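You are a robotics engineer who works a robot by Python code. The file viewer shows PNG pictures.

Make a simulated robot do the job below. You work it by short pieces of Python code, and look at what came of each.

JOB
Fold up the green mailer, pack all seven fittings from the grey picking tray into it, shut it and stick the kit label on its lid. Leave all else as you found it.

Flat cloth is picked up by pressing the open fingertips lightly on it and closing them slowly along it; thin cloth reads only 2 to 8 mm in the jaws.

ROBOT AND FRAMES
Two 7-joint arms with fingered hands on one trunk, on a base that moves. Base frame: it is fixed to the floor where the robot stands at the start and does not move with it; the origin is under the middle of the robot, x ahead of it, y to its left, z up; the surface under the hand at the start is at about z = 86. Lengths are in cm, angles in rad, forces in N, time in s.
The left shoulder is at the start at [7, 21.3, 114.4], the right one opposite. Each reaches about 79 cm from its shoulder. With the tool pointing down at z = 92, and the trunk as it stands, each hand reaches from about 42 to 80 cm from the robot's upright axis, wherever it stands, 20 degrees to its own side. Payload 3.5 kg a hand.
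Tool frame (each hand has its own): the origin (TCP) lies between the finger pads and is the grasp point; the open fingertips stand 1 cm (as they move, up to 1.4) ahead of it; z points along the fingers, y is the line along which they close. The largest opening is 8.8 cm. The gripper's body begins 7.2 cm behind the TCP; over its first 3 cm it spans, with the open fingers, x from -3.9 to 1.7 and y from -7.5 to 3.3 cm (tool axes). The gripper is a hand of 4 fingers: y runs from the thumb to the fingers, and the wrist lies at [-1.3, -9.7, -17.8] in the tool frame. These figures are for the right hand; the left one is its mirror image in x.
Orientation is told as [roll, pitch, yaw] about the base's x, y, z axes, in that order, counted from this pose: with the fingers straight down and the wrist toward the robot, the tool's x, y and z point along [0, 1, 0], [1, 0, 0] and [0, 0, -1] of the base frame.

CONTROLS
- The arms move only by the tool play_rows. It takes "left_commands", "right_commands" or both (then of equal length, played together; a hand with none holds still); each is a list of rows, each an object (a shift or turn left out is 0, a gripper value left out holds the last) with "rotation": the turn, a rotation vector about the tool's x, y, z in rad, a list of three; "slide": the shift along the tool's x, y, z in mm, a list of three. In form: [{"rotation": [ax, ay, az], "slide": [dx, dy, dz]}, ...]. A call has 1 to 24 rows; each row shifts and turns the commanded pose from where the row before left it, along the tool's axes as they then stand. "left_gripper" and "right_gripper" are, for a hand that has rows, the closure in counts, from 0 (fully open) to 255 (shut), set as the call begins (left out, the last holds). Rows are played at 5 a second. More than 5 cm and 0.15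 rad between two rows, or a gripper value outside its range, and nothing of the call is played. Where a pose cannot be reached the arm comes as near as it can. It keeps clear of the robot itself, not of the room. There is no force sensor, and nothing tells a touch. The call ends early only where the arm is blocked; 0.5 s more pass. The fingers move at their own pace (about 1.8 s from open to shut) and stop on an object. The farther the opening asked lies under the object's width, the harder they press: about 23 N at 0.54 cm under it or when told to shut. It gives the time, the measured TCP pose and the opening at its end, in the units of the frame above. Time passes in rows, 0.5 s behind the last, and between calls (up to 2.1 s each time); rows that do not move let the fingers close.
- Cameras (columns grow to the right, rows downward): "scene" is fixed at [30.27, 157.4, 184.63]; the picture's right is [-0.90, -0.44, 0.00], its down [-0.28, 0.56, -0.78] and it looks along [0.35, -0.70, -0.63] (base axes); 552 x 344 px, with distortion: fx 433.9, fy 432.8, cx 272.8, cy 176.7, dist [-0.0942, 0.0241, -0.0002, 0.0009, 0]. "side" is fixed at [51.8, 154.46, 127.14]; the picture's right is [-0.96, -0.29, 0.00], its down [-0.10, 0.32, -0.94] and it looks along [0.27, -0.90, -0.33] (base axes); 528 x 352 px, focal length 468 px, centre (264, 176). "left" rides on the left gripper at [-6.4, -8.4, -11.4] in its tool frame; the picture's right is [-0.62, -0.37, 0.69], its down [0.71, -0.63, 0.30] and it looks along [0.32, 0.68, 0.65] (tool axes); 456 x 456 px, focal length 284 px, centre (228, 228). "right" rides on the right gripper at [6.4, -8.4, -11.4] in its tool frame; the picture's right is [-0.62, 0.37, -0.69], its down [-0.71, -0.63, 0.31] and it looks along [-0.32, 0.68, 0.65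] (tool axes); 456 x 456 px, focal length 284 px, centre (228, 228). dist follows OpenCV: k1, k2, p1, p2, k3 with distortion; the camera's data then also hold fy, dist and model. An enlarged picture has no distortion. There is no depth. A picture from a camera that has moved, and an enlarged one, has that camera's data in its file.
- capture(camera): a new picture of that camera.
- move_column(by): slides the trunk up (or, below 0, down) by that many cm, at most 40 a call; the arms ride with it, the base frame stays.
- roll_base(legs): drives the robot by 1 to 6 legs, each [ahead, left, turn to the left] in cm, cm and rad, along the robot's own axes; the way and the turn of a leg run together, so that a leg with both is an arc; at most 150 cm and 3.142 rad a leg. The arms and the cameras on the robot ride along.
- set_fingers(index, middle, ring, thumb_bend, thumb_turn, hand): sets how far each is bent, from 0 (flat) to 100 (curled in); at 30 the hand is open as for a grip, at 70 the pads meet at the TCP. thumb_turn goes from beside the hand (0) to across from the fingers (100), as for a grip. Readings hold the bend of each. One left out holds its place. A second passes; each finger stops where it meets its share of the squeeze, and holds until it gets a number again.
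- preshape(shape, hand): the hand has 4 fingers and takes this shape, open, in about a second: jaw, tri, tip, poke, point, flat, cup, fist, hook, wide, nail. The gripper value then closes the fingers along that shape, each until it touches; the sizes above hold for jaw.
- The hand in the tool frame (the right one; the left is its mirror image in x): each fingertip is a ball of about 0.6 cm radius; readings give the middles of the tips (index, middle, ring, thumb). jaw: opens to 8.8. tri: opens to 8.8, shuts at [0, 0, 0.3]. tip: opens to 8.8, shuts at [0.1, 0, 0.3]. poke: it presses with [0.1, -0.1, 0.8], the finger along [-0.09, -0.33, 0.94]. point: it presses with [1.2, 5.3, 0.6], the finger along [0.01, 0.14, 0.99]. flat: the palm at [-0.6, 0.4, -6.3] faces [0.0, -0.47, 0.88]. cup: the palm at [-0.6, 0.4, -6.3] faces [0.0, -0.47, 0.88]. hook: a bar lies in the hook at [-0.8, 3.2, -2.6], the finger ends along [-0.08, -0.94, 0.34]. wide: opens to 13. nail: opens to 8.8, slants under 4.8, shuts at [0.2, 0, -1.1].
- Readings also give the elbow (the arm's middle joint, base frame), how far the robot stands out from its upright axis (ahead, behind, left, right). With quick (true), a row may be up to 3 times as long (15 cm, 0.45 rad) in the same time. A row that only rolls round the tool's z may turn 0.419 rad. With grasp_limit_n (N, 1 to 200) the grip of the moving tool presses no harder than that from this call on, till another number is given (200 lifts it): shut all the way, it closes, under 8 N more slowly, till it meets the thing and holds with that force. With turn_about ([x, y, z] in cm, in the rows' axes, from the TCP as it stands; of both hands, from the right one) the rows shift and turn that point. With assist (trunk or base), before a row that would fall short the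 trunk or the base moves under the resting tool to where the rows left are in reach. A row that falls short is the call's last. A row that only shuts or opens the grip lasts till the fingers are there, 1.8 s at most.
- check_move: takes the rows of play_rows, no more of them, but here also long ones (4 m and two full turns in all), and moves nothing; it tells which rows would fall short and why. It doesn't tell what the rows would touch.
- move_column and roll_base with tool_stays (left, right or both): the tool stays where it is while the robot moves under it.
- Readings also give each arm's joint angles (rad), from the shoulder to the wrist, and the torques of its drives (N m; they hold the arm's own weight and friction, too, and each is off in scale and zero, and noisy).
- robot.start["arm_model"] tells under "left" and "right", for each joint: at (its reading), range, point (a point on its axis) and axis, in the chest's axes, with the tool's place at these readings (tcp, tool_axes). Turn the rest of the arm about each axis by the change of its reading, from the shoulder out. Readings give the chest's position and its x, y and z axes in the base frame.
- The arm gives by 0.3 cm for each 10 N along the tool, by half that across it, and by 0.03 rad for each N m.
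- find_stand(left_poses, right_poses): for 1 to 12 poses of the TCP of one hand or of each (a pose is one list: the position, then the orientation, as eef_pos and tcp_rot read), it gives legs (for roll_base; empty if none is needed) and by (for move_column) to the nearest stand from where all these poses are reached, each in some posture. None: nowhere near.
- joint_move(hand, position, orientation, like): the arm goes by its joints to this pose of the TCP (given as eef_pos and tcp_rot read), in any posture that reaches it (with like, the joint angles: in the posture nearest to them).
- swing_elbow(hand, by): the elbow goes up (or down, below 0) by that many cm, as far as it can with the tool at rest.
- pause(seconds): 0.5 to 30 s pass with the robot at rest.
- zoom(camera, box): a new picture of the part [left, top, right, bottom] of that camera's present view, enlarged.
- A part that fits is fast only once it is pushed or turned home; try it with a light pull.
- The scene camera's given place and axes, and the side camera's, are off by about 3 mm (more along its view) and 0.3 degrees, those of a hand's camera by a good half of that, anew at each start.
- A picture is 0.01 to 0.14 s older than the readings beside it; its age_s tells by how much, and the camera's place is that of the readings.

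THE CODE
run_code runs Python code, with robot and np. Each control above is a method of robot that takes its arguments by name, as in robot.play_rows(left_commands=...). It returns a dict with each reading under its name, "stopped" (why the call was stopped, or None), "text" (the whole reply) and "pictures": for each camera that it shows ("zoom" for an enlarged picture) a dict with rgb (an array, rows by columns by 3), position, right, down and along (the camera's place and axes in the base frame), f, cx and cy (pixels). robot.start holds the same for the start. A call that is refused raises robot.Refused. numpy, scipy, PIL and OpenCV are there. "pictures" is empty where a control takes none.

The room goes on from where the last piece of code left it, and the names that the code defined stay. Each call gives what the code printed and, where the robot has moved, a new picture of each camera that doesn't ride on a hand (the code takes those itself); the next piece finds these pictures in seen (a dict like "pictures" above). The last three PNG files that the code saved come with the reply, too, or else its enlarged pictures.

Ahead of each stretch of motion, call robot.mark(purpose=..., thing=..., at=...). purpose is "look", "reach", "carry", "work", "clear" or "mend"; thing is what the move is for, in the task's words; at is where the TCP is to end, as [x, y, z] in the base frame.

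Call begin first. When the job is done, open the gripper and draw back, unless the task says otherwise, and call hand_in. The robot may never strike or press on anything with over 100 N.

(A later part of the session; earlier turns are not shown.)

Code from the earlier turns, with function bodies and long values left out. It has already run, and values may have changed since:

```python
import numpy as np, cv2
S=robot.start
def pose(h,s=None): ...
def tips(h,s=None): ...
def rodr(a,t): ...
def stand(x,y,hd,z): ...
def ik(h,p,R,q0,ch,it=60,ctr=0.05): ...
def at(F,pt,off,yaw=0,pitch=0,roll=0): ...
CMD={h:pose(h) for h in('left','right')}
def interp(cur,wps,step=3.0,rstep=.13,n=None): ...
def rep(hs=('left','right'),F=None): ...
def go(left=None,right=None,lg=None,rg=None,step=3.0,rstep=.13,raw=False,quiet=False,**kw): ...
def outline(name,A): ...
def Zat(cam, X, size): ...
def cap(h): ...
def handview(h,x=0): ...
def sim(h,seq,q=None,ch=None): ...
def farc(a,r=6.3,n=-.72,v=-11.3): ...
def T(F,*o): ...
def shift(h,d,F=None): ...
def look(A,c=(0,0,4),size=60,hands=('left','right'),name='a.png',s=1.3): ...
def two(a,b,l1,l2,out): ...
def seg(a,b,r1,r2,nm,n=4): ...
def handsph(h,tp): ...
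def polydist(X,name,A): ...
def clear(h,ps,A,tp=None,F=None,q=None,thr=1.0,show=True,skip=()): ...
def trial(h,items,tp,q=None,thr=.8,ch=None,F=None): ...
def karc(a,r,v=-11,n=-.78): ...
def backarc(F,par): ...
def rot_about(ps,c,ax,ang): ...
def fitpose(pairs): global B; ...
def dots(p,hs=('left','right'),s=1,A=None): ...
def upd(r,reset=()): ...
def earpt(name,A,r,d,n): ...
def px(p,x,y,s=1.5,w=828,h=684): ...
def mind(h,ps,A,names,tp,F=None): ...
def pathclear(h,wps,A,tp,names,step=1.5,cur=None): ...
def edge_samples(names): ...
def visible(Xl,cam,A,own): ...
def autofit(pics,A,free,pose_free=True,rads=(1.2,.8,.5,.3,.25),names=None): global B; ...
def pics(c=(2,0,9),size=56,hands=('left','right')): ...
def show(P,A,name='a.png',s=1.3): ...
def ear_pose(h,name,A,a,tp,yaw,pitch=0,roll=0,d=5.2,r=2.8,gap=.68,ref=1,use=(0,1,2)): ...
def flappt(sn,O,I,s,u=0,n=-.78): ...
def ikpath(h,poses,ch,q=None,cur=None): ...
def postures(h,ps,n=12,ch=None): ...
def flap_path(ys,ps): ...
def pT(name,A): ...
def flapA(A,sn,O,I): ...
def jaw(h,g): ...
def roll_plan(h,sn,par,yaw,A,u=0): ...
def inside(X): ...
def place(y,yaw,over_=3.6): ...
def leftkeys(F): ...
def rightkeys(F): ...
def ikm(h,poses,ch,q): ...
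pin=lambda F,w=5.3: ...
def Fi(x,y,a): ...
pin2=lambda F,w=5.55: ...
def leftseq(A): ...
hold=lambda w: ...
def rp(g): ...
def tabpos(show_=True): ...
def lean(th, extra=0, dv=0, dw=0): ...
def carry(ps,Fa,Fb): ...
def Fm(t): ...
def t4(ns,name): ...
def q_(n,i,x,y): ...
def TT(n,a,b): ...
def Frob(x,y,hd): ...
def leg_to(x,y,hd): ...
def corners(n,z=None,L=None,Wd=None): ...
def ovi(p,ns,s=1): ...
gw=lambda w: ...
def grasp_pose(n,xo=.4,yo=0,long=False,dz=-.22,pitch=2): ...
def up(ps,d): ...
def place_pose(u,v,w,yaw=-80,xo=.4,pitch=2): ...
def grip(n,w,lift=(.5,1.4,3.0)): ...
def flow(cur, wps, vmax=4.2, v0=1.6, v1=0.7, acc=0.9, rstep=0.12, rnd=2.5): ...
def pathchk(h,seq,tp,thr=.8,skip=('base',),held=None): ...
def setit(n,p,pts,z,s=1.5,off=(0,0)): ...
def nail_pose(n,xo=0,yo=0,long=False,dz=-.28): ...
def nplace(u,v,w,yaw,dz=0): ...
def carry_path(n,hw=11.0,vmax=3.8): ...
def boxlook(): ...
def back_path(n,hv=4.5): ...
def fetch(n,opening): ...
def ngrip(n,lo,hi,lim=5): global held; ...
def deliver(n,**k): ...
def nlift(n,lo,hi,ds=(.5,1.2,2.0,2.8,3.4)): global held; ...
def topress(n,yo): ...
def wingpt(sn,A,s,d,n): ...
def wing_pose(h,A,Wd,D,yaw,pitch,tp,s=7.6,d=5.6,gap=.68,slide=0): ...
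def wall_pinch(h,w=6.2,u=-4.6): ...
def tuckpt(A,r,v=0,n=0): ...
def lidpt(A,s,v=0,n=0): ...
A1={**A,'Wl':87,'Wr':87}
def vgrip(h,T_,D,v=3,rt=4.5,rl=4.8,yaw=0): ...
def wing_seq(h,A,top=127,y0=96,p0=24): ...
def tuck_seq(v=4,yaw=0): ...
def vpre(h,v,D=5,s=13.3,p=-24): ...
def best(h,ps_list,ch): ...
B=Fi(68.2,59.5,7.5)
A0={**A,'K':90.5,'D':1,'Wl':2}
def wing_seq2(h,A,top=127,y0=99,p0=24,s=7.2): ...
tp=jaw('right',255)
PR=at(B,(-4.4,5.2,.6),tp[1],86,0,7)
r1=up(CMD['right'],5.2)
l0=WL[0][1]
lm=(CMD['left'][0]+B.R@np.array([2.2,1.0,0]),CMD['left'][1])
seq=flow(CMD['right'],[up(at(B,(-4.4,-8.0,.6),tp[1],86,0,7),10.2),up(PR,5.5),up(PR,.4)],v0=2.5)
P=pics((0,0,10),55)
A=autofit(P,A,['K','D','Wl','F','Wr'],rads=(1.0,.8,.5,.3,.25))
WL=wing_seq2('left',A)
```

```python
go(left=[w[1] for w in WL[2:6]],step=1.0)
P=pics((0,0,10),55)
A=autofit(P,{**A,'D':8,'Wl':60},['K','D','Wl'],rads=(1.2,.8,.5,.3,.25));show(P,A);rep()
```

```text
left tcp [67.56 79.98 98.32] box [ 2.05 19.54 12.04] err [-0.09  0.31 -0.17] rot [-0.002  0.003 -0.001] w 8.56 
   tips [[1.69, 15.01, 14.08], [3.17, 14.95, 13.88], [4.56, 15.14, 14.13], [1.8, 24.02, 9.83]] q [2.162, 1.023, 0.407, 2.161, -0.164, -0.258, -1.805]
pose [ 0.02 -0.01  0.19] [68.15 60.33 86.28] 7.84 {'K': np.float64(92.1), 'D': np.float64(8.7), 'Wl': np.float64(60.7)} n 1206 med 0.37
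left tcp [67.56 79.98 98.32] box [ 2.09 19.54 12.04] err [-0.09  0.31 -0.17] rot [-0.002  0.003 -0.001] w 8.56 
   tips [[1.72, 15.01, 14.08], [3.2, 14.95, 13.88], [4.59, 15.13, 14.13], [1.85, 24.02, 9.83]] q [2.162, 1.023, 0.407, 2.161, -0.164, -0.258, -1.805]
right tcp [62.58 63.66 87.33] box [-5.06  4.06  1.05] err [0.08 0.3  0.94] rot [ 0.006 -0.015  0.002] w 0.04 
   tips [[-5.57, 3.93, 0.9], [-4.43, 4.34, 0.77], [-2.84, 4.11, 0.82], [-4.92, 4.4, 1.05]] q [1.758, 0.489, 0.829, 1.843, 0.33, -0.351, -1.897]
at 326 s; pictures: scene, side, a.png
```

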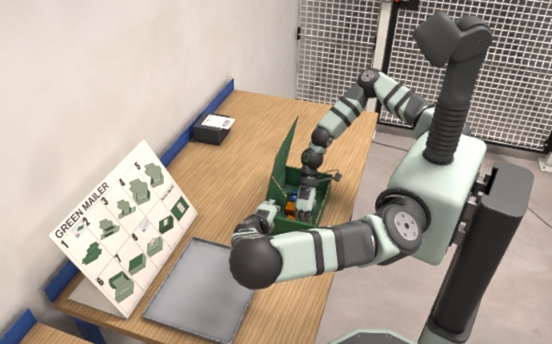

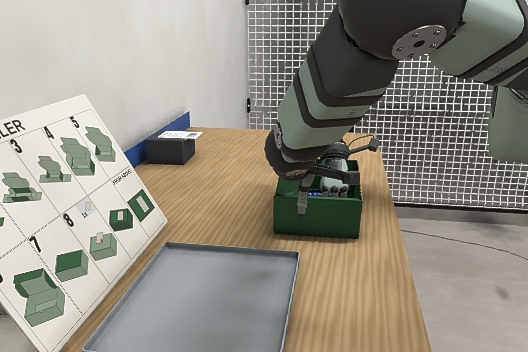

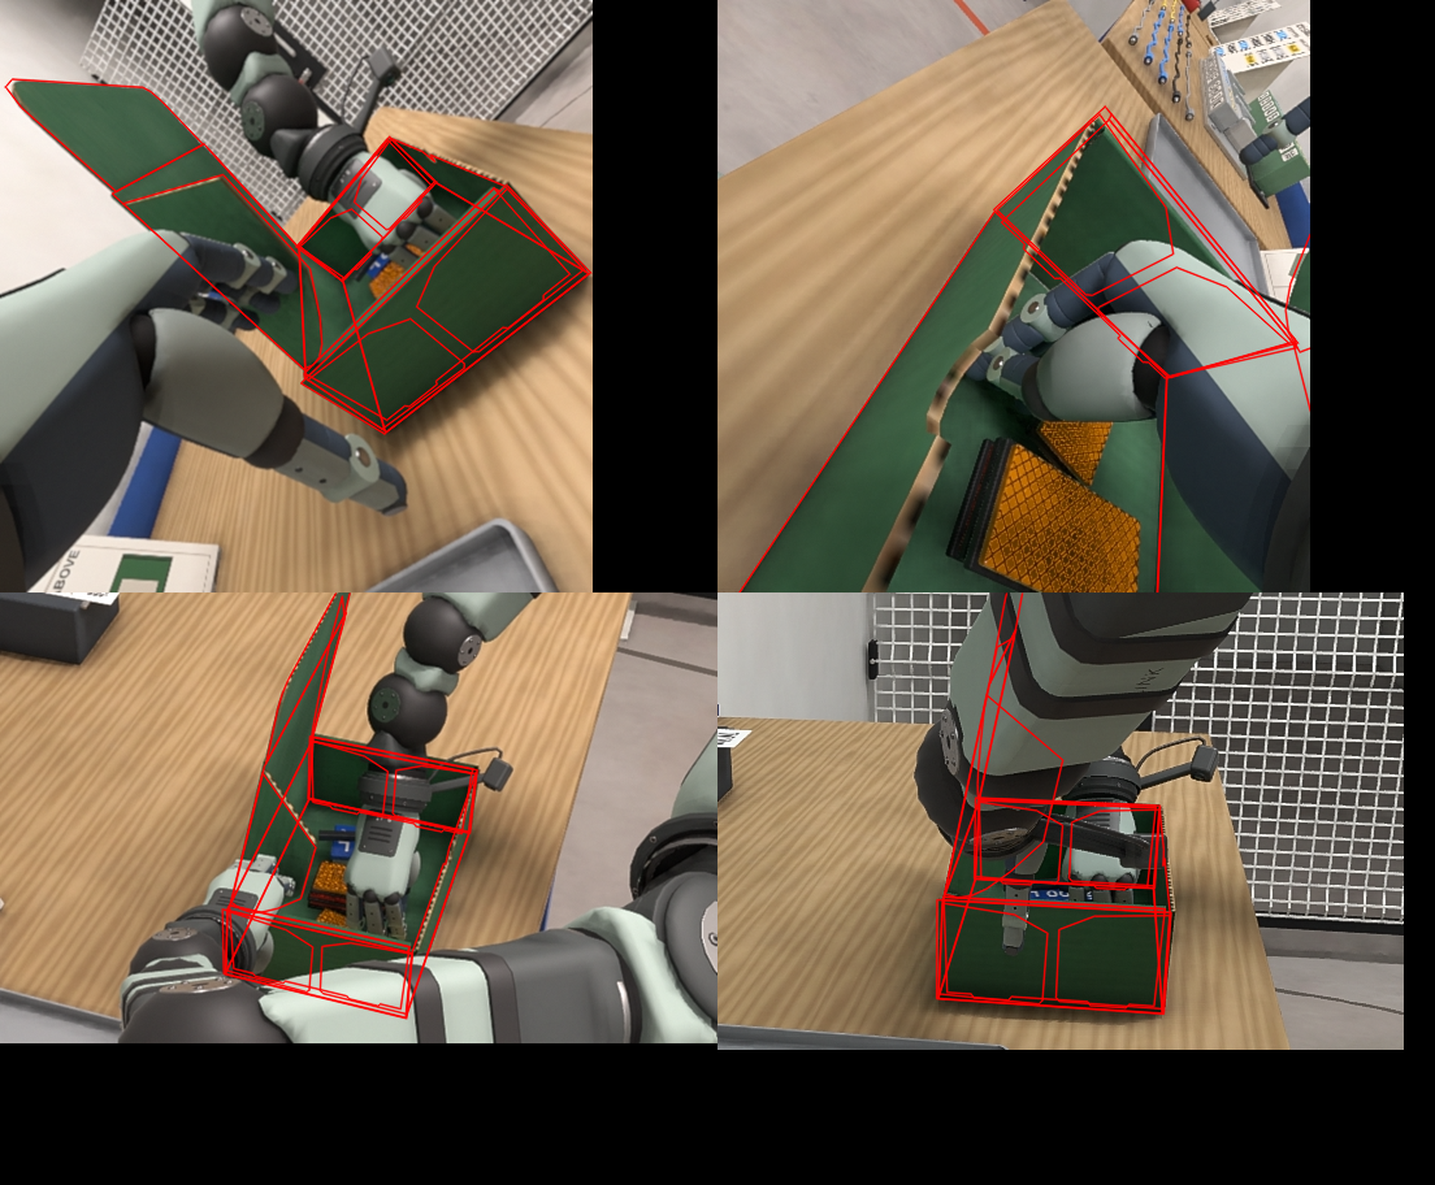

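```python
WL=wing_seq2('left',A,top=130)
go(left=[w[1] for w in WL[6:]],step=1.0,quiet=True)
P=pics((0,0,10),55)
A=autofit(P,{**A,'D':0,'Wl':124},['K','D','Wl'],rads=(1.2,.8,.5,.3,.25));show(P,A);rep()
```

```text
pose [-0.02 -0.21 -0.3 ] [68.16 60.12 86.28] 7.54 {'K': np.float64(92.6), 'D': np.float64(-1.8), 'Wl': np.float64(113.5)} n 1244 med 0.4
left tcp [67.53 74.43 99.2 ] box [ 1.26 14.27 12.92] err [-0.29  0.15 -0.13] rot [-0.008 -0.001 -0.003] w 8.7 
   tips [[2.3, 9.91, 14.94], [3.78, 10.43, 14.63], [5.02, 10.94, 14.96], [-0.33, 18.51, 10.52]] q [2.046, 0.904, 0.524, 2.344, -0.262, 0.305, -1.66]
right tcp [62.58 63.66 87.33] box [-5.06  4.24  1.05] err [0.07 0.3  0.94] rot [ 0.006 -0.015  0.002] w 0.04 
   tips [[-5.57, 4.12, 0.9], [-4.43, 4.53, 0.77], [-2.84, 4.3, 0.82], [-4.92, 4.58, 1.05]] q [1.758, 0.489, 0.829, 1.841, 0.332, -0.351, -1.897]
at 328 s; pictures: scene, side, a.png
```

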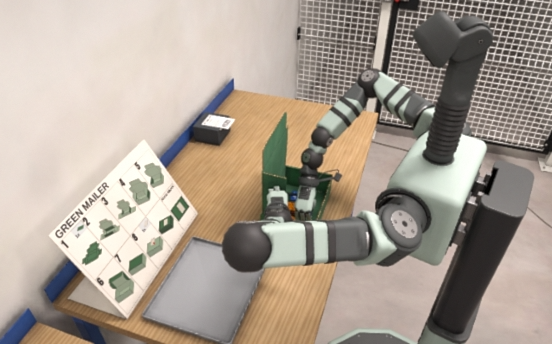

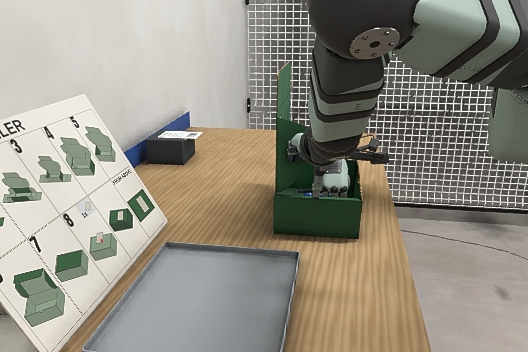

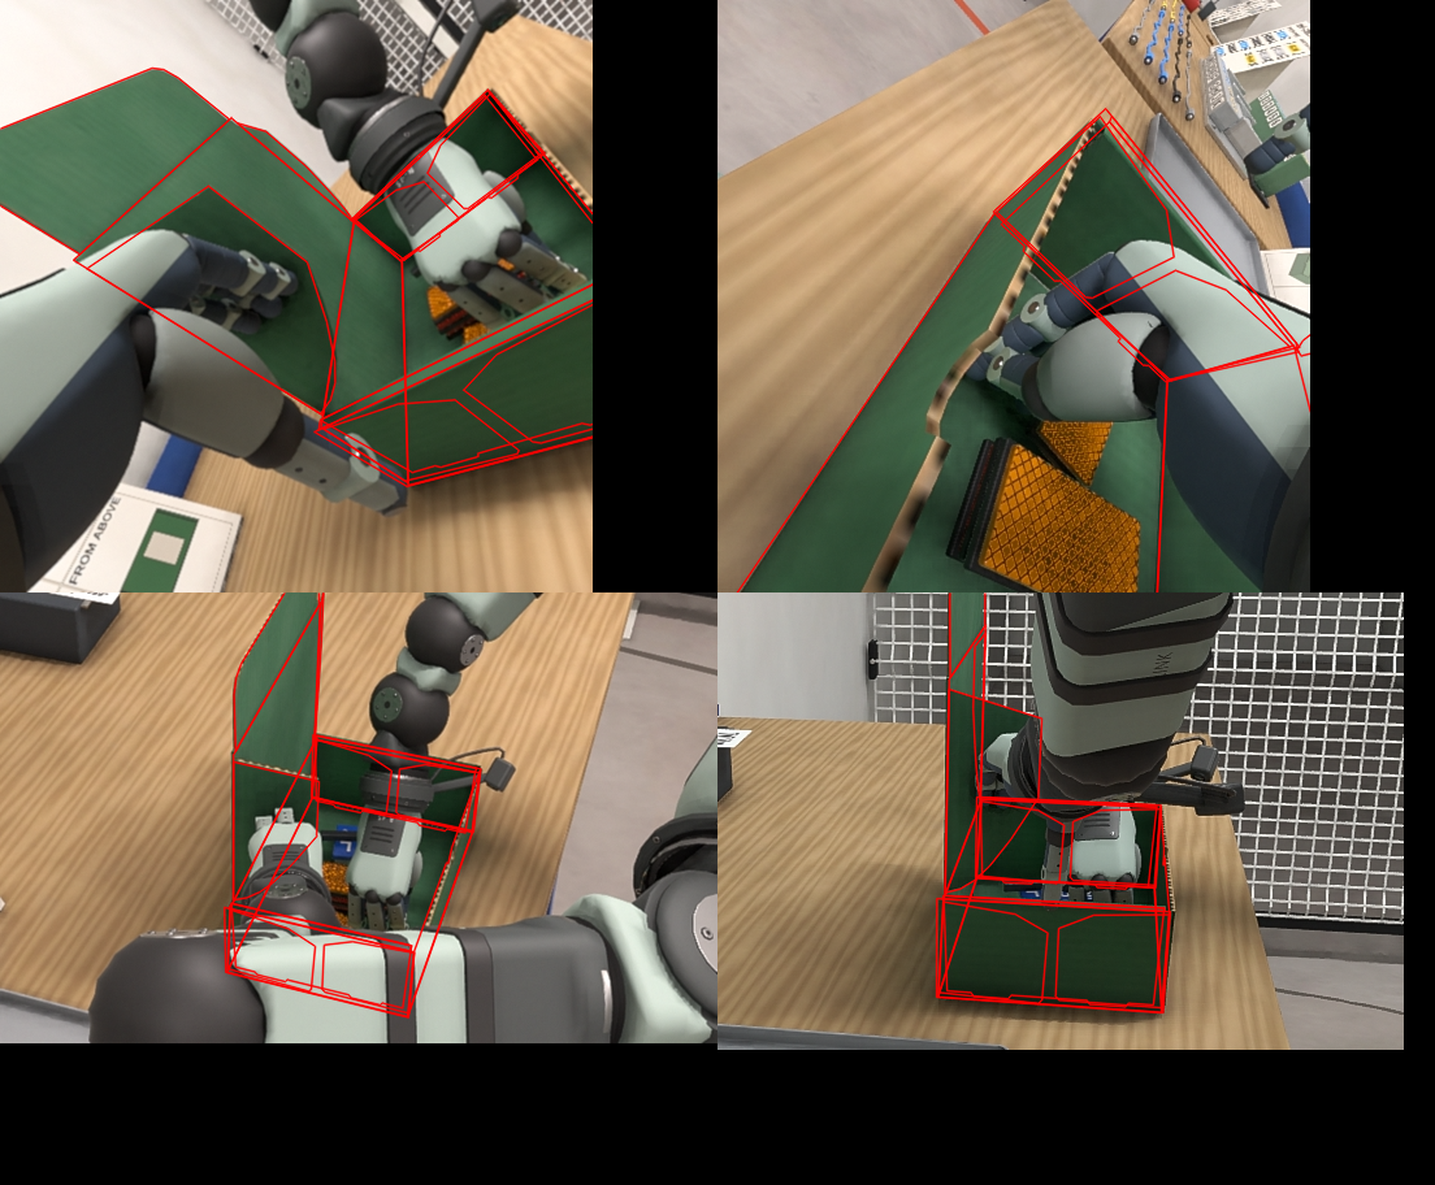

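```python
def wing_more(h,A,Wt,dyaw,n0=.5):
    sn=h[0];sg=1 if sn=='l' else -1
    p,R=pose(h);T=B.l(tips(h))[:3];Rp,t=pT('W'+sn,A);loc=(T-t)@Rp
    A2={**A,'W'+sn:Wt};Rq,tq=pT('W'+sn,A2);Rz=rodr([0,0,1],np.radians(sg*dyaw))
    i0=loc[0]@Rq.T+tq;T2=(T-T[0])@Rz.T+i0;n=-((T2-tq)@Rq)[:,2];nn=-loc[:,2]
    print('now n',nn.round(2),'d',(np.abs(loc[:,1])-11.75).round(2),'then',n.round(2))
    i0=i0+Rq[:,2]*(n.min()-nn.min())
    pc,Rc=CMD[h];piv=B.w(T[0]);return (Rz@(pc-piv)+B.w(i0),Rz@Rc),A2
ps,A2=wing_more('left',A,128.5,9)
trial('left',[('m',ps,A2)],S['left_fingertips']);print(B.l(ps[0]))
```

```text
now n [0.49 0.37 0.34] d [5.73 4.17 2.83] then [0.49 0.21 0.04]
m ik 0.0/0.12 ['Wl:ringT -0.7']
[ 1.37327909 12.83178625 13.05610329]
at 328 s; pictures: none, as the robot has not moved
```

```python
go(left=[ps],step=.6,rstep=.06,quiet=True)
P=pics((0,0,10),55)
A=autofit(P,{**A,'Wl':126},['K','D','Wl'],rads=(1.0,.8,.5,.3,.25));show(P,A);rep()
```

```text
pose [-0.03  0.04 -0.12] [68.13 60.16 86.28] 7.42 {'K': np.float64(92.5), 'D': np.float64(-3.9), 'Wl': np.float64(126.6)} n 1190 med 0.45
left tcp [67.62 73.26 99.34] box [ 1.19 13.06 13.06] err [-0.18  0.26  0.  ] rot [-0.008  0.001  0.003] w 8.72 
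   tips [[2.92, 9.07, 14.79], [4.4, 9.48, 14.91], [5.42, 10.34, 15.24], [-1.07, 16.98, 10.67]] q [1.988, 0.836, 0.572, 2.41, -0.3, 0.585, -1.597]
right tcp [62.58 63.66 87.33] box [-5.05  4.19  1.05] err [0.07 0.3  0.94] rot [ 0.006 -0.015  0.002] w 0.04 
   tips [[-5.55, 4.06, 0.9], [-4.41, 4.48, 0.77], [-2.82, 4.25, 0.82], [-4.9, 4.53, 1.05]] q [1.758, 0.489, 0.829, 1.841, 0.33, -0.351, -1.897]
at 329 s; pictures: scene, side, a.png
```

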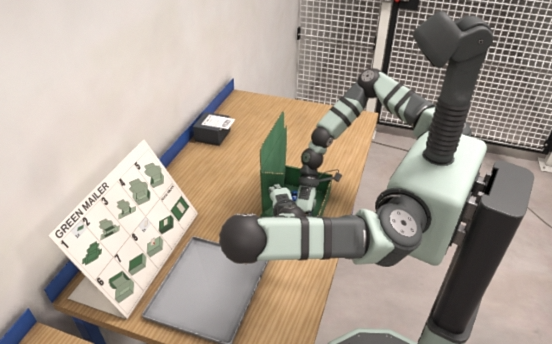

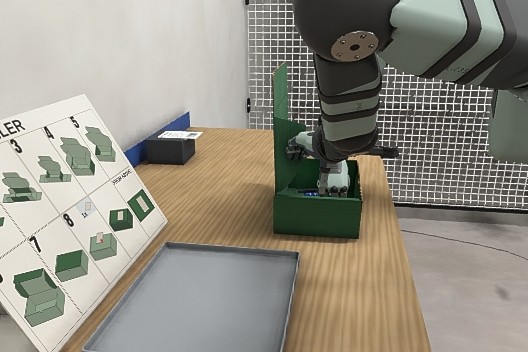

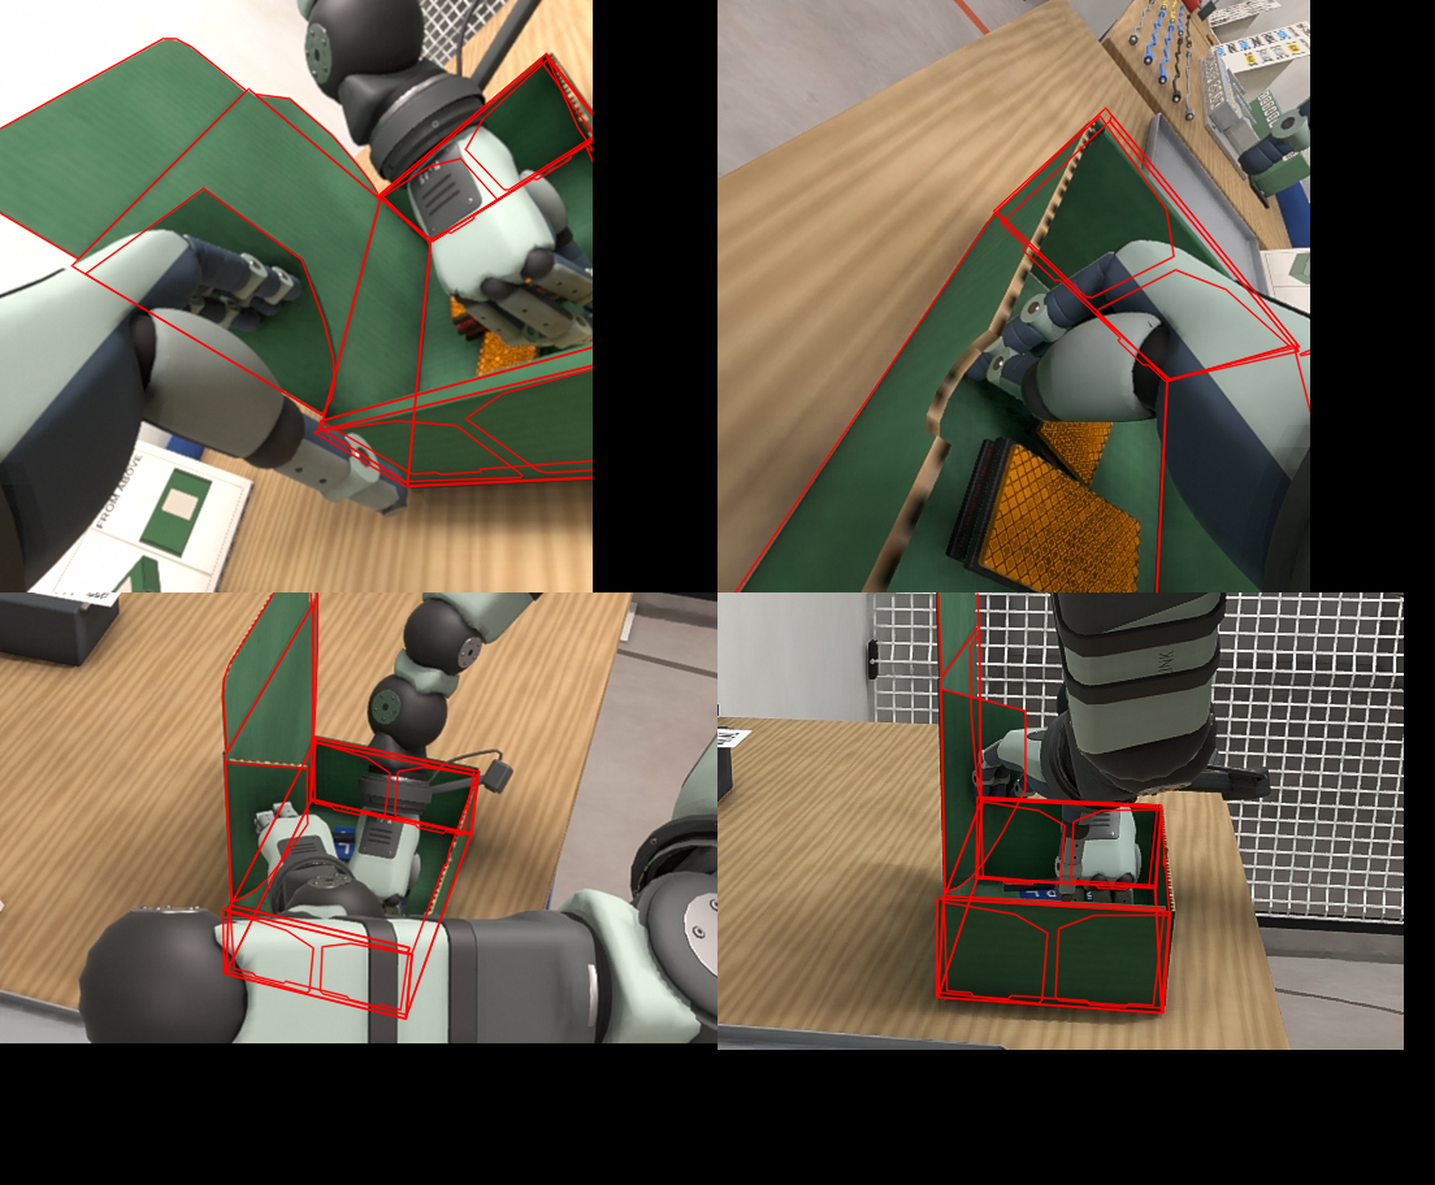

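```python
tpL=jaw('left',0)
p1,_=wing_pose('left',A,100,-1,68,26,tpL,s=7.2,d=5.6,gap=.7);p2,_=wing_pose('left',A,76,0,74,24,tpL,s=7.6,d=6.2,gap=1.2)
robot.mark(purpose='clear',thing='green mailer: left lid wing',at=p2[0].round(1).tolist())
go(left=[p1,p2],step=1.4,quiet=True)
P=pics((0,0,10),55)
A=autofit(P,{**A,'Wl':88},['K','D','Wl'],rads=(1.2,.8,.5,.3,.25));show(P,A);rep()
```

```text
pose [0.   0.03 0.15] [68.12 60.19 86.28] 7.56 {'K': np.float64(92.5), 'D': np.float64(-2.7), 'Wl': np.float64(81.7)} n 1331 med 0.38
left tcp [66.44 79.31 99.7 ] box [ 0.85 19.18 13.42] err [-0.14  0.27  0.07] rot [-0.004  0.001 -0.001] w 8.68 
   tips [[1.59, 14.84, 14.99], [3.01, 14.9, 15.22], [4.3, 15.29, 15.56], [-0.42, 23.56, 11.28]] q [2.239, 1.079, 0.382, 2.36, -0.129, 0.079, -1.719]
right tcp [62.58 63.65 87.33] box [-5.04  4.16  1.05] err [0.07 0.29 0.94] rot [ 0.006 -0.015  0.002] w 0.04 
   tips [[-5.55, 4.04, 0.9], [-4.4, 4.45, 0.77], [-2.81, 4.22, 0.82], [-4.89, 4.5, 1.05]] q [1.758, 0.489, 0.829, 1.841, 0.33, -0.353, -1.897]
at 331 s; pictures: scene, side, a.png
```

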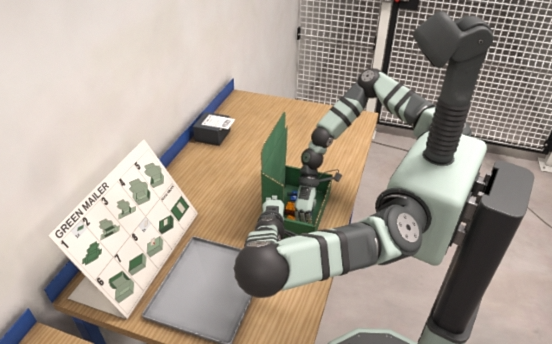

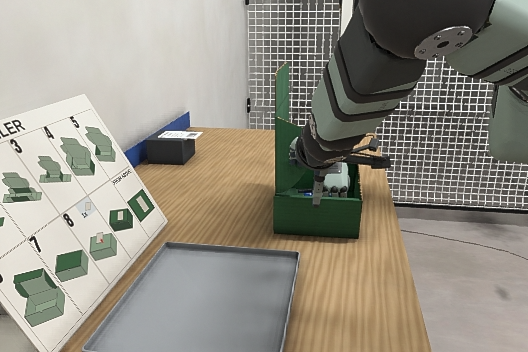

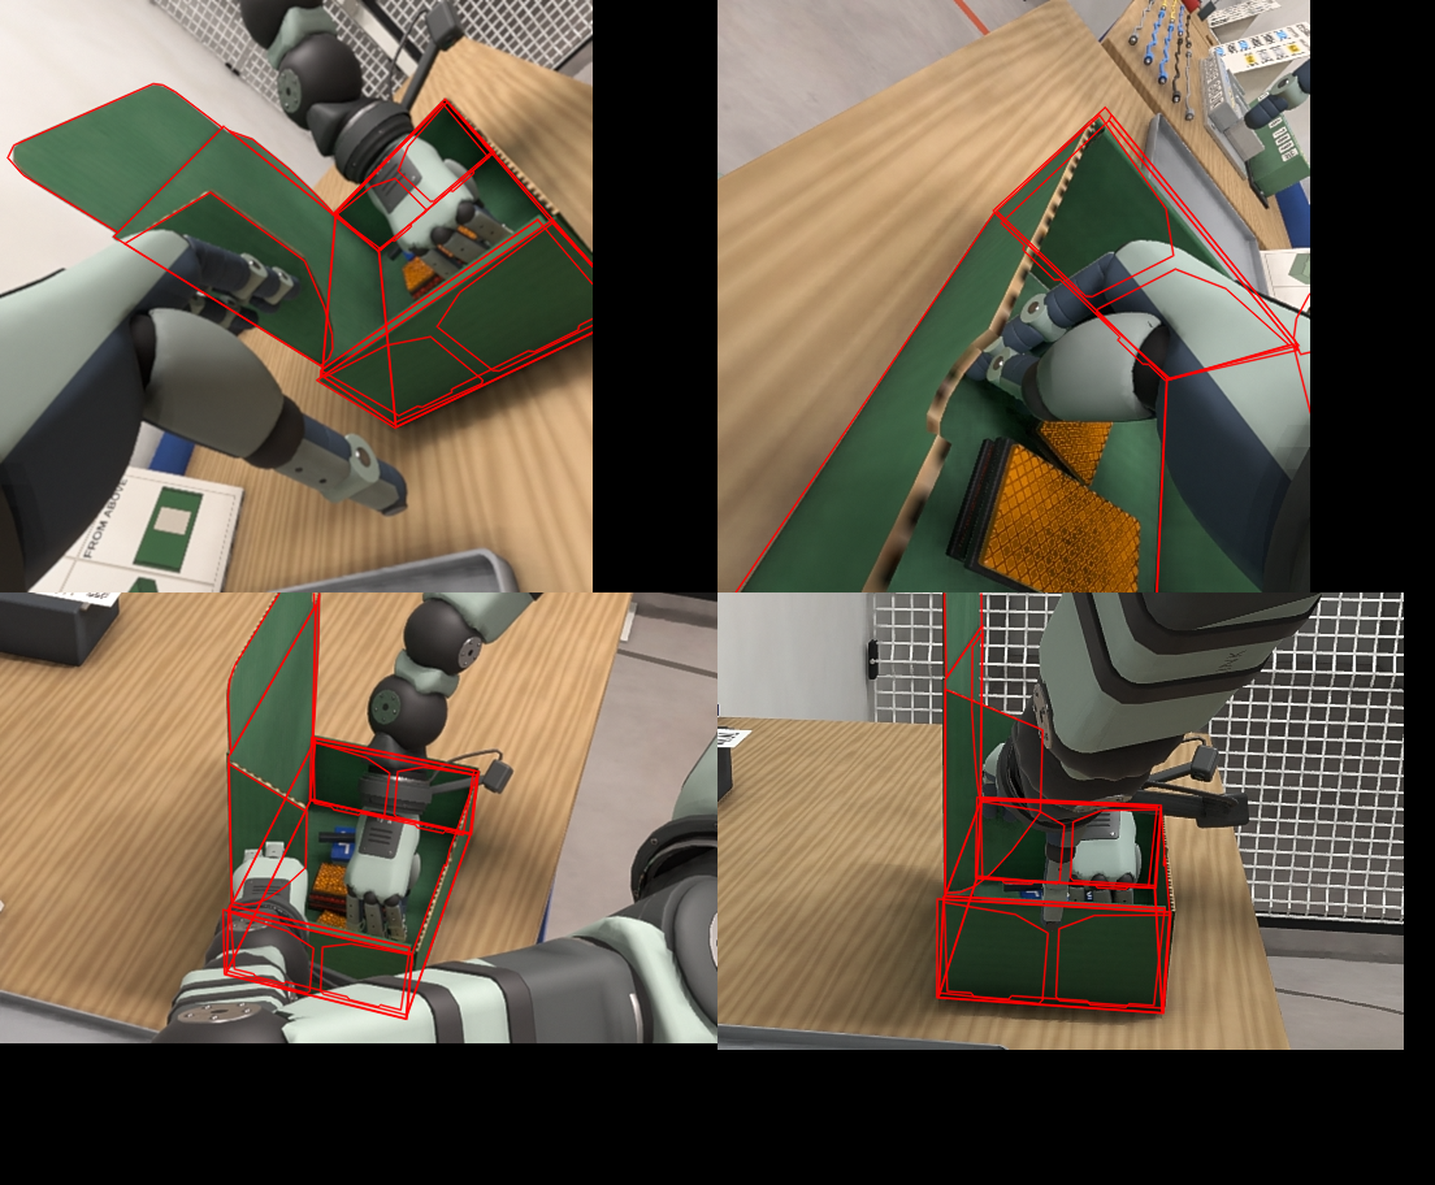

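```python
Ac={**A,'D':-4}
c0=wingpt('l',Ac,7.2,0,0);print(c0)
def rotz_about(ps,c,deg): 
    Rz=rodr([0,0,1],np.radians(deg));c=B.w(c);return (Rz@(ps[0]-c)+c,Rz@ps[1])
for dy in (0,-4,-8):
    pz=rotz_about(ps,c0,11);T=B.l(pz[0]+tpL@pz[1].T);pz=rotz_about(pz,T[1],dy)
    trial('left',[('a',p1,{**Ac,'Wl':100}),('b',ps,{**Ac,'Wl':126.6}),(dy,pz,{**Ac,'Wl':137})],tpL);print(B.l(pz[0]+tpL@pz[1].T).round(2).tolist())
print([j['range'] for j in robot.start['arm_model']['left']['joints']] if 'joints' in robot.start['arm_model']['left'] else robot.start['arm_model']['left'].keys())
```

```text
[ 8.05584191 11.75       14.99018387]
a ik 0.0/0.13 ['Wl:idxT -0.0']
b ik 0.0/0.12 ['Wl:midT -0.6']
0 ik 0.0/0.08 ['Wl:midT -0.7']
[[3.93, 7.75, 14.99], [4.99, 8.56, 15.01], [6.02, 9.57, 15.3], [-1.46, 14.87, 10.76]]
a ik 0.0/0.13 ['Wl:idxT -0.0']
b ik 0.0/0.12 ['Wl:midT -0.6']
-4 ik 0.0/0.10 ['Wl:midT -0.7']
[[3.87, 7.83, 14.99], [4.99, 8.56, 15.01], [6.09, 9.5, 15.3], [-1.01, 15.31, 10.76]]
a ik 0.0/0.13 ['Wl:idxT -0.0']
b ik 0.0/0.12 ['Wl:midT -0.6']
-8 ik 0.0/0.12 ['Wl:midT -0.7']
[[3.82, 7.91, 14.99], [4.99, 8.56, 15.01], [6.16, 9.42, 15.3], [-0.52, 15.71, 10.76]]
dict_keys(['at', 'range', 'point', 'axis', 'slides', 'tcp', 'tool_axes'])
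at 331 s; pictures: none, as the robot has not moved
```

```python
pz=rotz_about(ps,c0,11);T=B.l(pz[0]+tpL@pz[1].T);pz=rotz_about(pz,T[1],-5)
robot.mark(purpose='work',thing='green mailer: left lid wing',at=pz[0].round(1).tolist())
go(left=[p1,ps,pz],step=1.2,quiet=True)
P=pics((0,0,10),55)
A=autofit(P,{**A,'Wl':135,'D':-4},['K','D','Wl'],rads=(1.0,.8,.5,.3,.25));show(P,A);rep()
```

```text
pose [ 0.03 -0.11  0.04] [68.16 60.08 86.28] 7.61 {'K': np.float64(91.0), 'D': np.float64(-5.0), 'Wl': np.float64(131.4)} n 1133 med 0.37
left tcp [67.95 72.13 99.37] box [ 1.39 11.98 13.09] err [-0.2   0.08  0.03] rot [-0.003 -0.007  0.003] w 8.73 
   tips [[3.65, 8.04, 15.12], [4.75, 8.8, 14.94], [5.83, 9.78, 15.08], [-1.16, 15.65, 10.74]] q [1.965, 0.745, 0.607, 2.433, -0.309, 0.782, -1.517]
right tcp [62.58 63.65 87.33] box [-5.06  4.28  1.05] err [0.07 0.29 0.94] rot [ 0.006 -0.015  0.002] w 0.04 
   tips [[-5.57, 4.16, 0.9], [-4.42, 4.57, 0.77], [-2.83, 4.34, 0.82], [-4.92, 4.62, 1.05]] q [1.758, 0.489, 0.829, 1.841, 0.33, -0.351, -1.897]
at 333 s; pictures: scene, side, a.png
```

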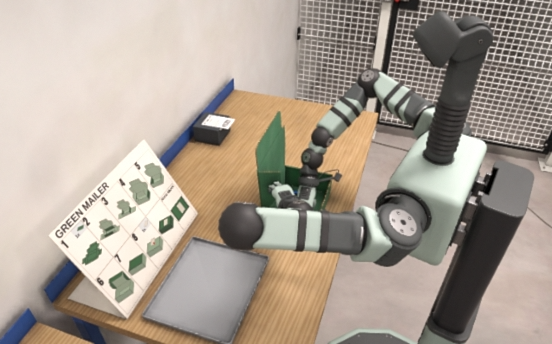

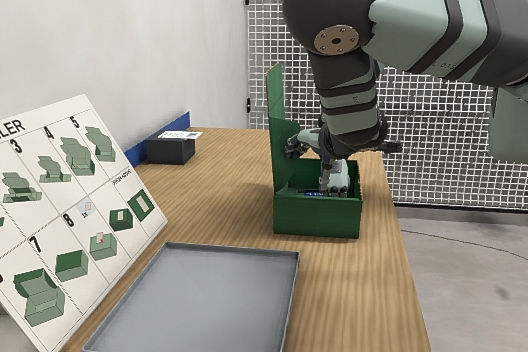

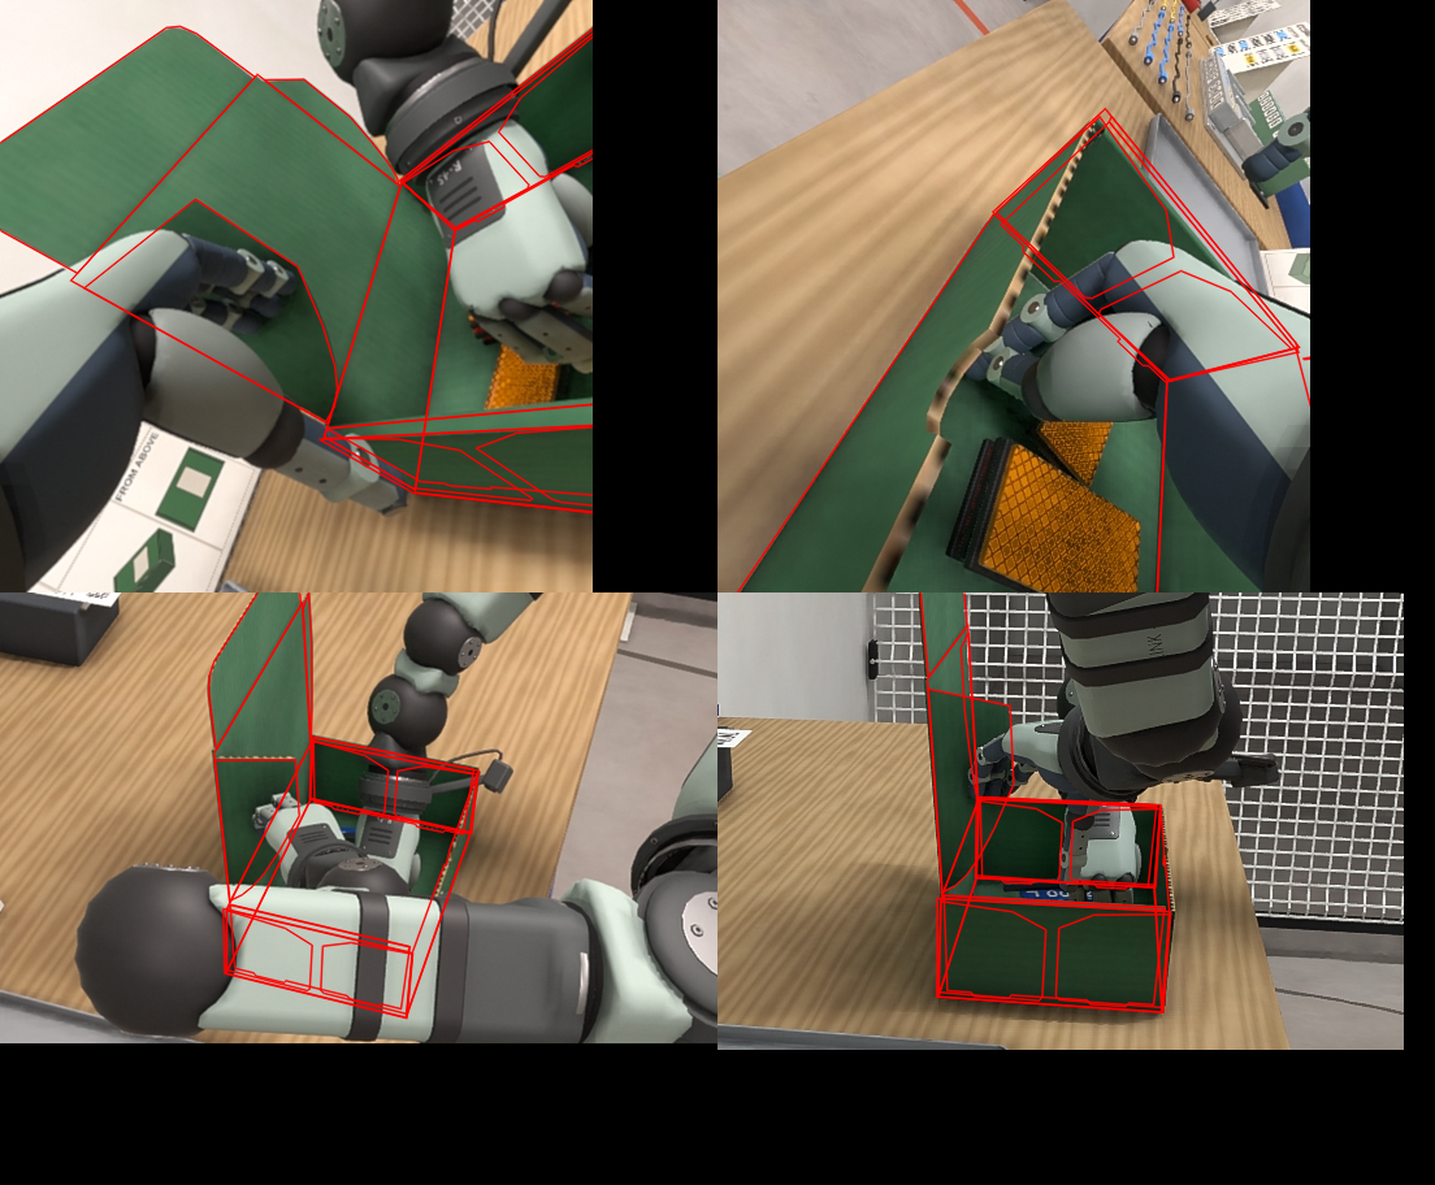

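```python
pz2=rotz_about(CMD['left'],c0,5);T=B.l(pz2[0]+tpL@pz2[1].T);pz2=rotz_about(pz2,T[1],-2);pz2=(pz2[0]+B.R@np.array([.2,-.25,0]),pz2[1])
go(left=[pz2],step=.5,quiet=True)
P=pics((0,0,10),55)
A=autofit(P,{**A,'Wl':136,'D':-6},['K','D','Wl'],rads=(.8,.5,.3,.25));rep(['left'])
```

```text
pose [ 0.02  0.1  -0.04] [68.16 60.18 86.28] 7.57 {'K': np.float64(88.3), 'D': np.float64(-5.8), 'Wl': np.float64(135.4)} n 1112 med 0.35
left tcp [68.27 71.52 99.37] box [ 1.6  11.23 13.09] err [-0.28  0.12  0.03] rot [-0.002 -0.003  0.003] w 8.67 
   tips [[3.99, 7.4, 15.08], [5.24, 8.05, 15.0], [6.17, 9.06, 15.46], [-1.16, 14.76, 10.75]] q [1.953, 0.693, 0.632, 2.426, -0.291, 0.867, -1.445]
at 333 s; pictures: scene, side, 917_zoom.png, 918_zoom.png
```

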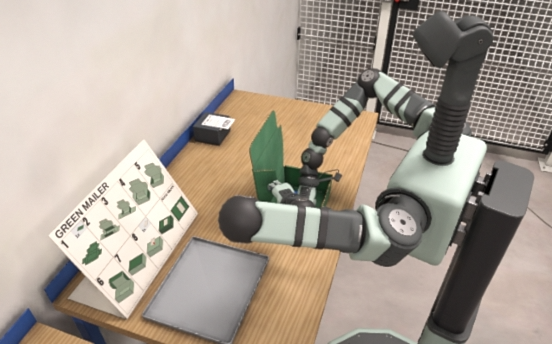

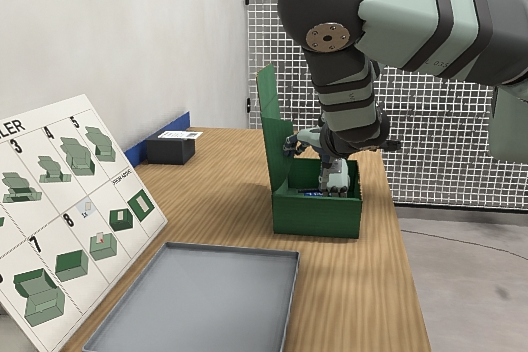

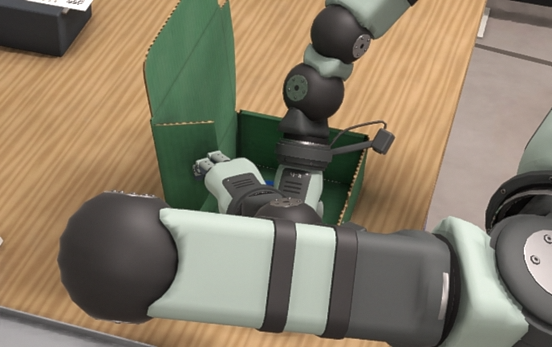

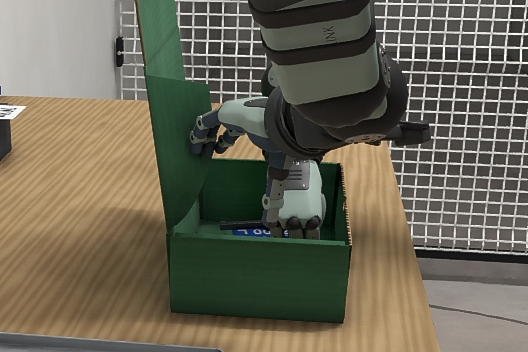

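```python
print(A1)
print(S['stands out'],S['robot x, y, heading'],S['chest position'],S['trunk travel left (down, up)'])
An={**A,'K':90.5,'D':-2,'Wl':88,'Wr':-13}
def wing_seq3(h,A,y0=104):
    tp=jaw(h,0);w0=A['W'+h[0]];o=[]
    for Wd,D,y,p,gap,d in [(w0,A['D'],y0,24,1.8,5.7),(w0,A['D'],y0,24,.68,5.7),(12,8,99,24,.68,5.7),(27,12,97,24,.68,5.6),(45,11,92,24,.68,5.5),(65,7,87,25,.6,5.45),(85,3,81,26,.5,5.4),(105,-1,73,26,.35,5.5),(125,-5,62,26,.15,5.7),(137,-9,53,26,0.,5.9)]:
        ps,A2=wing_pose(h,A,Wd,D,y,p,tp,s=7.2,d=d,gap=gap);o.append(('W%d'%Wd,ps,A2))
    return o
print('check left end',B.l(wing_seq3('left',{**An,'Wl':0})[-1][1][0]),B.l(CMD['left'][0]))
WR=wing_seq3('right',An)
PL=at(B,(-4.9,4.4,.6),jaw('left',255)[1],-70,0,-7)
A1={**An,'Wr':88,'D':0}
def clo(h,v): return [vpre(h,v)]+[vgrip(h,T_,D,v)[0] for T_,D in [(71,25),(75,40),(90,52),(106,62),(106,72)]]
for u,v,hd in [(-40,-18,14),(-43,-18,14),(-46,-18,14),(-44,-13,10),(-44,-22,14),(-48,-12,8),(-46,-16,22)]:
    c=B.w((u,v,0));ch=stand(c[0],c[1],B.th+np.radians(hd),121.5)
    f=lambda h,L:round(float(min(best(h,L,ch))),2)
    print((u,v,hd),c[:2].round(1),'wing',np.round(best('right',[w[1] for w in WR[::3]],ch),2),'press',f('left',[PL]),'tuck L/R',f('left',[t[1] for t in tuck_seq(4)]),f('right',[t[1] for t in tuck_seq(-4)]),'close L/R',f('left',clo('left',3)),f('right',clo('right',-3)))
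```

```text
{'F': 89.75400200863218, 'K': 88.7990929818689, 'Ker': 90.0, 'D': -1.460793453490811, 'Wr': 87, 'T': -1.4844462583696223, 'Kel': 90.0, 'Fer': 90.0, 'Fel': 90.0, 'Wl': 87, 'Or': 89.96167813514846, 'Rr': 56.34562065375171, 'Ir': -33.440271469431735, 'Xr': 180.0, 'Ol': 90.0, 'Xl': 180.0}
[48.5, 26.5, 46.4, 40.5] [25.92, 72.42, -0.116] [25.69, 72.52, 121.51] [-77.8, 6.2]
check left end [ 2.55474302 11.5719814  13.62143225] [ 1.87777571 11.10293457 13.05610329]
(-40, -18, 14) [30.9 37.1] wing [0.76 0.63 0.3  0.12] press 0.59 tuck L/R 0.05 -50.4 close L/R -74.4 -24.8
(-43, -18, 14) [27.9 36.7] wing [1.01 0.75 0.41 0.21] press 0.71 tuck L/R 0.16 -51.1 close L/R -1.9 -22.5
(-46, -18, 14) [24.9 36.3] wing [0.71 0.75 0.54 0.32] press 0.83 tuck L/R 0.28 -50.0 close L/R 0.1 -19.9
(-44, -13, 10) [26.3 41.5] wing [0.84 0.88 0.5  0.24] press 0.64 tuck L/R 0.05 -52.3 close L/R -38.2 -21.0
(-44, -22, 14) [27.4 32.6] wing [0.73 0.8  0.49 0.32] press 0.81 tuck L/R 0.22 -53.6 close L/R 0.04 -24.7
(-48, -12, 8) [22.2 42. ] wing [0.57 0.94 0.71 0.41] press 0.76 tuck L/R 0.16 -53.2 close L/R -20.9 -17.5
(-46, -16, 22) [24.7 38.3] wing [0.92 0.7  0.42 0.18] press 0.72 tuck L/R 0.1 -43.3 close L/R 0.21 -15.7
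at 333 s; pictures: none, as the robot has not moved
```

```python
def chain(h,poses,ch,q):
    o=[];cur=None
    for ps in poses:
        m_=9
        for p_ in ([ps] if cur is None else interp(cur,[ps],5,.25)):
            q,e,m,_=ik(h,*p_,q,ch,35);m_=min(m_,m if e<.3 else -e)
        o.append(round(float(m_),2));cur=ps
    return o,q
qL=np.array(S['right_joint angles'])
for u,v,hd,z in [(-46,-19,18,121.5),(-48,-20,18,121.5),(-48,-24,20,121.5),(-50,-22,20,121.5),(-46,-25,22,121.5),(-48,-20,18,126.5),(-46,-22,20,126.5)]:
    c=B.w((u,v,0));ch=stand(c[0],c[1],B.th+np.radians(hd),z)
    print((u,v,hd,z),c[:2].round(1),'wing',chain('right',[w[1] for w in WR[::3]],ch,qL)[0],'left',chain('left',[PL,up(PL,12)]+[t[1] for t in tuck_seq(4)]+clo('left',3),ch,qL)[0])
```

```text
(-46, -19, 18, 121.5) [25.1 35.3] wing [0.93, 0.81, 0.47, 0.27] left [0.92, 0.77, 0.61, 0.46, 0.34, 0.31, 0.27, 0.38, 0.47, 0.59, 0.29, 0.15, 0.18]
(-48, -20, 18, 121.5) [23.2 34. ] wing [0.87, 0.91, 0.56, 0.35] left [0.9, 0.88, 0.66, 0.54, 0.43, 0.4, 0.27, 0.42, 0.43, 0.6, 0.38, 0.22, 0.25]
(-48, -24, 20, 121.5) [23.7 30.1] wing [0.94, 0.89, 0.56, 0.4] left [0.89, 0.88, 0.74, 0.6, 0.48, 0.49, 0.31, 0.42, 0.43, 0.62, 0.43, 0.27, 0.28]
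(-50, -22, 20, 121.5) [21.5 31.8] wing [0.82, 0.99, 0.63, 0.43] left [0.82, 0.83, 0.75, 0.67, 0.55, 0.56, 0.28, 0.3, 0.32, 0.53, 0.5, 0.33, 0.34]
(-46, -25, 22, 121.5) [25.9 29.3] wing [1.05, 0.77, 0.46, 0.32] left [0.89, 0.86, 0.74, 0.55, 0.44, 0.45, 0.33, 0.45, 0.46, 0.62, 0.38, 0.23, 0.25]
(-48, -20, 18, 126.5) [23.2 34. ] wing [0.86, 0.99, 0.64, 0.43] left [0.85, 0.87, 0.7, 0.53, 0.45, 0.3, 0.26, 0.45, 0.45, 0.61, 0.41, 0.3, 0.29]
(-46, -22, 20, 126.5) [25.5 32.3] wing [1.0, 0.86, 0.54, 0.37] left [0.87, 0.88, 0.66, 0.48, 0.41, 0.34, 0.29, 0.48, 0.49, 0.63, 0.37, 0.27, 0.35]
at 333 s; pictures: none, as the robot has not moved
```

```python
c=B.w((-46.5,-22,0));ST=(c[0],c[1],B.th+np.radians(20));print(np.round(ST,2),leg_to(*ST))
x0,y0,h0=S['robot x, y, heading'];F0=Frob(x0,y0,h0);lg=leg_to(*ST)
def Fat(t):
    th=lg[2]*t;k=np.sin(th/2)/(th/2) if t>0 else 1;d=rodr([0,0,1],h0+th/2)@np.array([lg[0]*t*k,lg[1]*t*k,0]);return Frob(x0+d[0],y0+d[1],h0+th)
Lt=at(B,(-2.8,21.5,13.2),(0,0,0),-80,8);Rt=at(B,(-5.5,2.5,13.5),(0,0,0),78,6,3)
for t in np.linspace(0,1,6):
    for h,ps_ in (('left',Lt),('right',Rt)):
        p_=carry(ps_,F0,Fat(t));print(round(t,1),h,B.l(p_[0]).round(1),clear(h,p_,An,jaw(h,150),thr=2.5,show=False),end=' | ')
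    print()
trial('left',[('p1',p1,{**An,'Wl':100}),('p2',p2,An),('Lt',Lt,An)],tpL);trial('right',[('Rt',Rt,An)],jaw('right',255))
```

```text
[24.97 32.25  0.48] [-8.354297045051759, -39.91891175287334, 0.5971136354953278]
0.0 left [-2.8 21.5 13.2] [] | 0.0 right [-5.5  2.5 13.5] [] | 
0.2 left [-6.7 18.4 13.2] [] | 0.2 right [-7.1 -0.8 13.5] [] | 
0.4 left [-10.1  14.9  13.2] [] | 0.4 right [-8.2 -4.2 13.5] [] | 
0.6 left [-13.1  11.   13.2] [] | 0.6 right [-9.  -7.8 13.5] [] | 
0.8 left [-15.7   6.7  13.2] [] | 0.8 right [ -9.3 -11.4  13.5] [] | 
1.0 left [-17.7   2.2  13.2] [] | 1.0 right [ -9.2 -15.   13.5] [] | 
p1 ik 0.0/0.13 ['Wl:idxT 0.0']
p2 ik 0.0/0.17 []
Lt ik 0.0/0.09 []
Rt ik 0.0/0.41 []
at 333 s; pictures: none, as the robot has not moved
```

```python
Lt=at(B,(0.5,20,13.2),(0,0,0),-78,16);Rt=at(B,(-4.2,1.5,12.5),(0,0,0),78,8,3)
for t in np.linspace(0,.5,6):
    print(round(t,1),clear('left',carry(Lt,F0,Fat(t)),An,jaw('left',200),thr=2.,show=False),clear('right',carry(Rt,F0,Fat(t*2)),An,jaw('right',255),thr=2.5,show=False))
robot.mark(purpose='clear',thing='green mailer: left lid wing',at=Lt[0].round(1).tolist())
ls=flow(CMD['left'],[ps,p1,Lt],vmax=2.4,v0=1.0,v1=1.0,rnd=1.5);n=len(ls)
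rs=flow(CMD['right'],[up(CMD['right'],8),Rt],vmax=4,v0=2,v1=1.2)
print(n,len(rs))
k=max(n-len(rs),3);rs=[CMD['right']]*k+rs;ls=ls+[ls[-1]]*(len(rs)-n)
go(left=ls,right=rs,lg=140,raw=True,quiet=True)
P=pics((0,0,10),55)
A=autofit(P,{**A,'Wl':88,'D':-3,'K':90},['K','D','Wl','Wr'],rads=(1.2,.8,.5,.3,.25));show(P,A);rep()
```

```text
0.0 [] []
0.1 [] []
0.2 [] []
0.3 [] []
0.4 [] []
0.5 [] []
6 6
pose [-0.03 -0.06  0.1 ] [68.14 60.12 86.28] 7.66 {'K': np.float64(87.1), 'D': np.float64(-2.7), 'Wl': np.float64(92.1), 'Wr': np.float64(-12.5)} n 1416 med 0.33
left tcp [65.83 80.12 99.31] box [ 0.38 20.13 13.03] err [-0.19  0.07 -0.17] rot [ 0.001 -0.004 -0.003] w 3.97 
   tips [[0.38, 17.47, 13.32], [1.77, 17.77, 13.41], [3.21, 17.99, 13.76], [-0.04, 22.41, 12.05]] q [2.354, 1.0, 0.365, 2.351, 0.017, 0.01, -1.627]
right tcp [63.95 61.52 99.02] box [-3.97  1.95 12.74] err [0.2  0.38 0.24] rot [ 0.002 -0.001 -0.001] w 0.04 
   tips [[-4.47, 1.92, 12.54], [-3.22, 2.23, 12.36], [-1.74, 1.68, 12.66], [-3.77, 2.26, 12.79]] q [2.016, 0.775, 0.904, 2.059, 0.356, -0.405, -1.742]
at 336 s; pictures: scene, side, a.png
```

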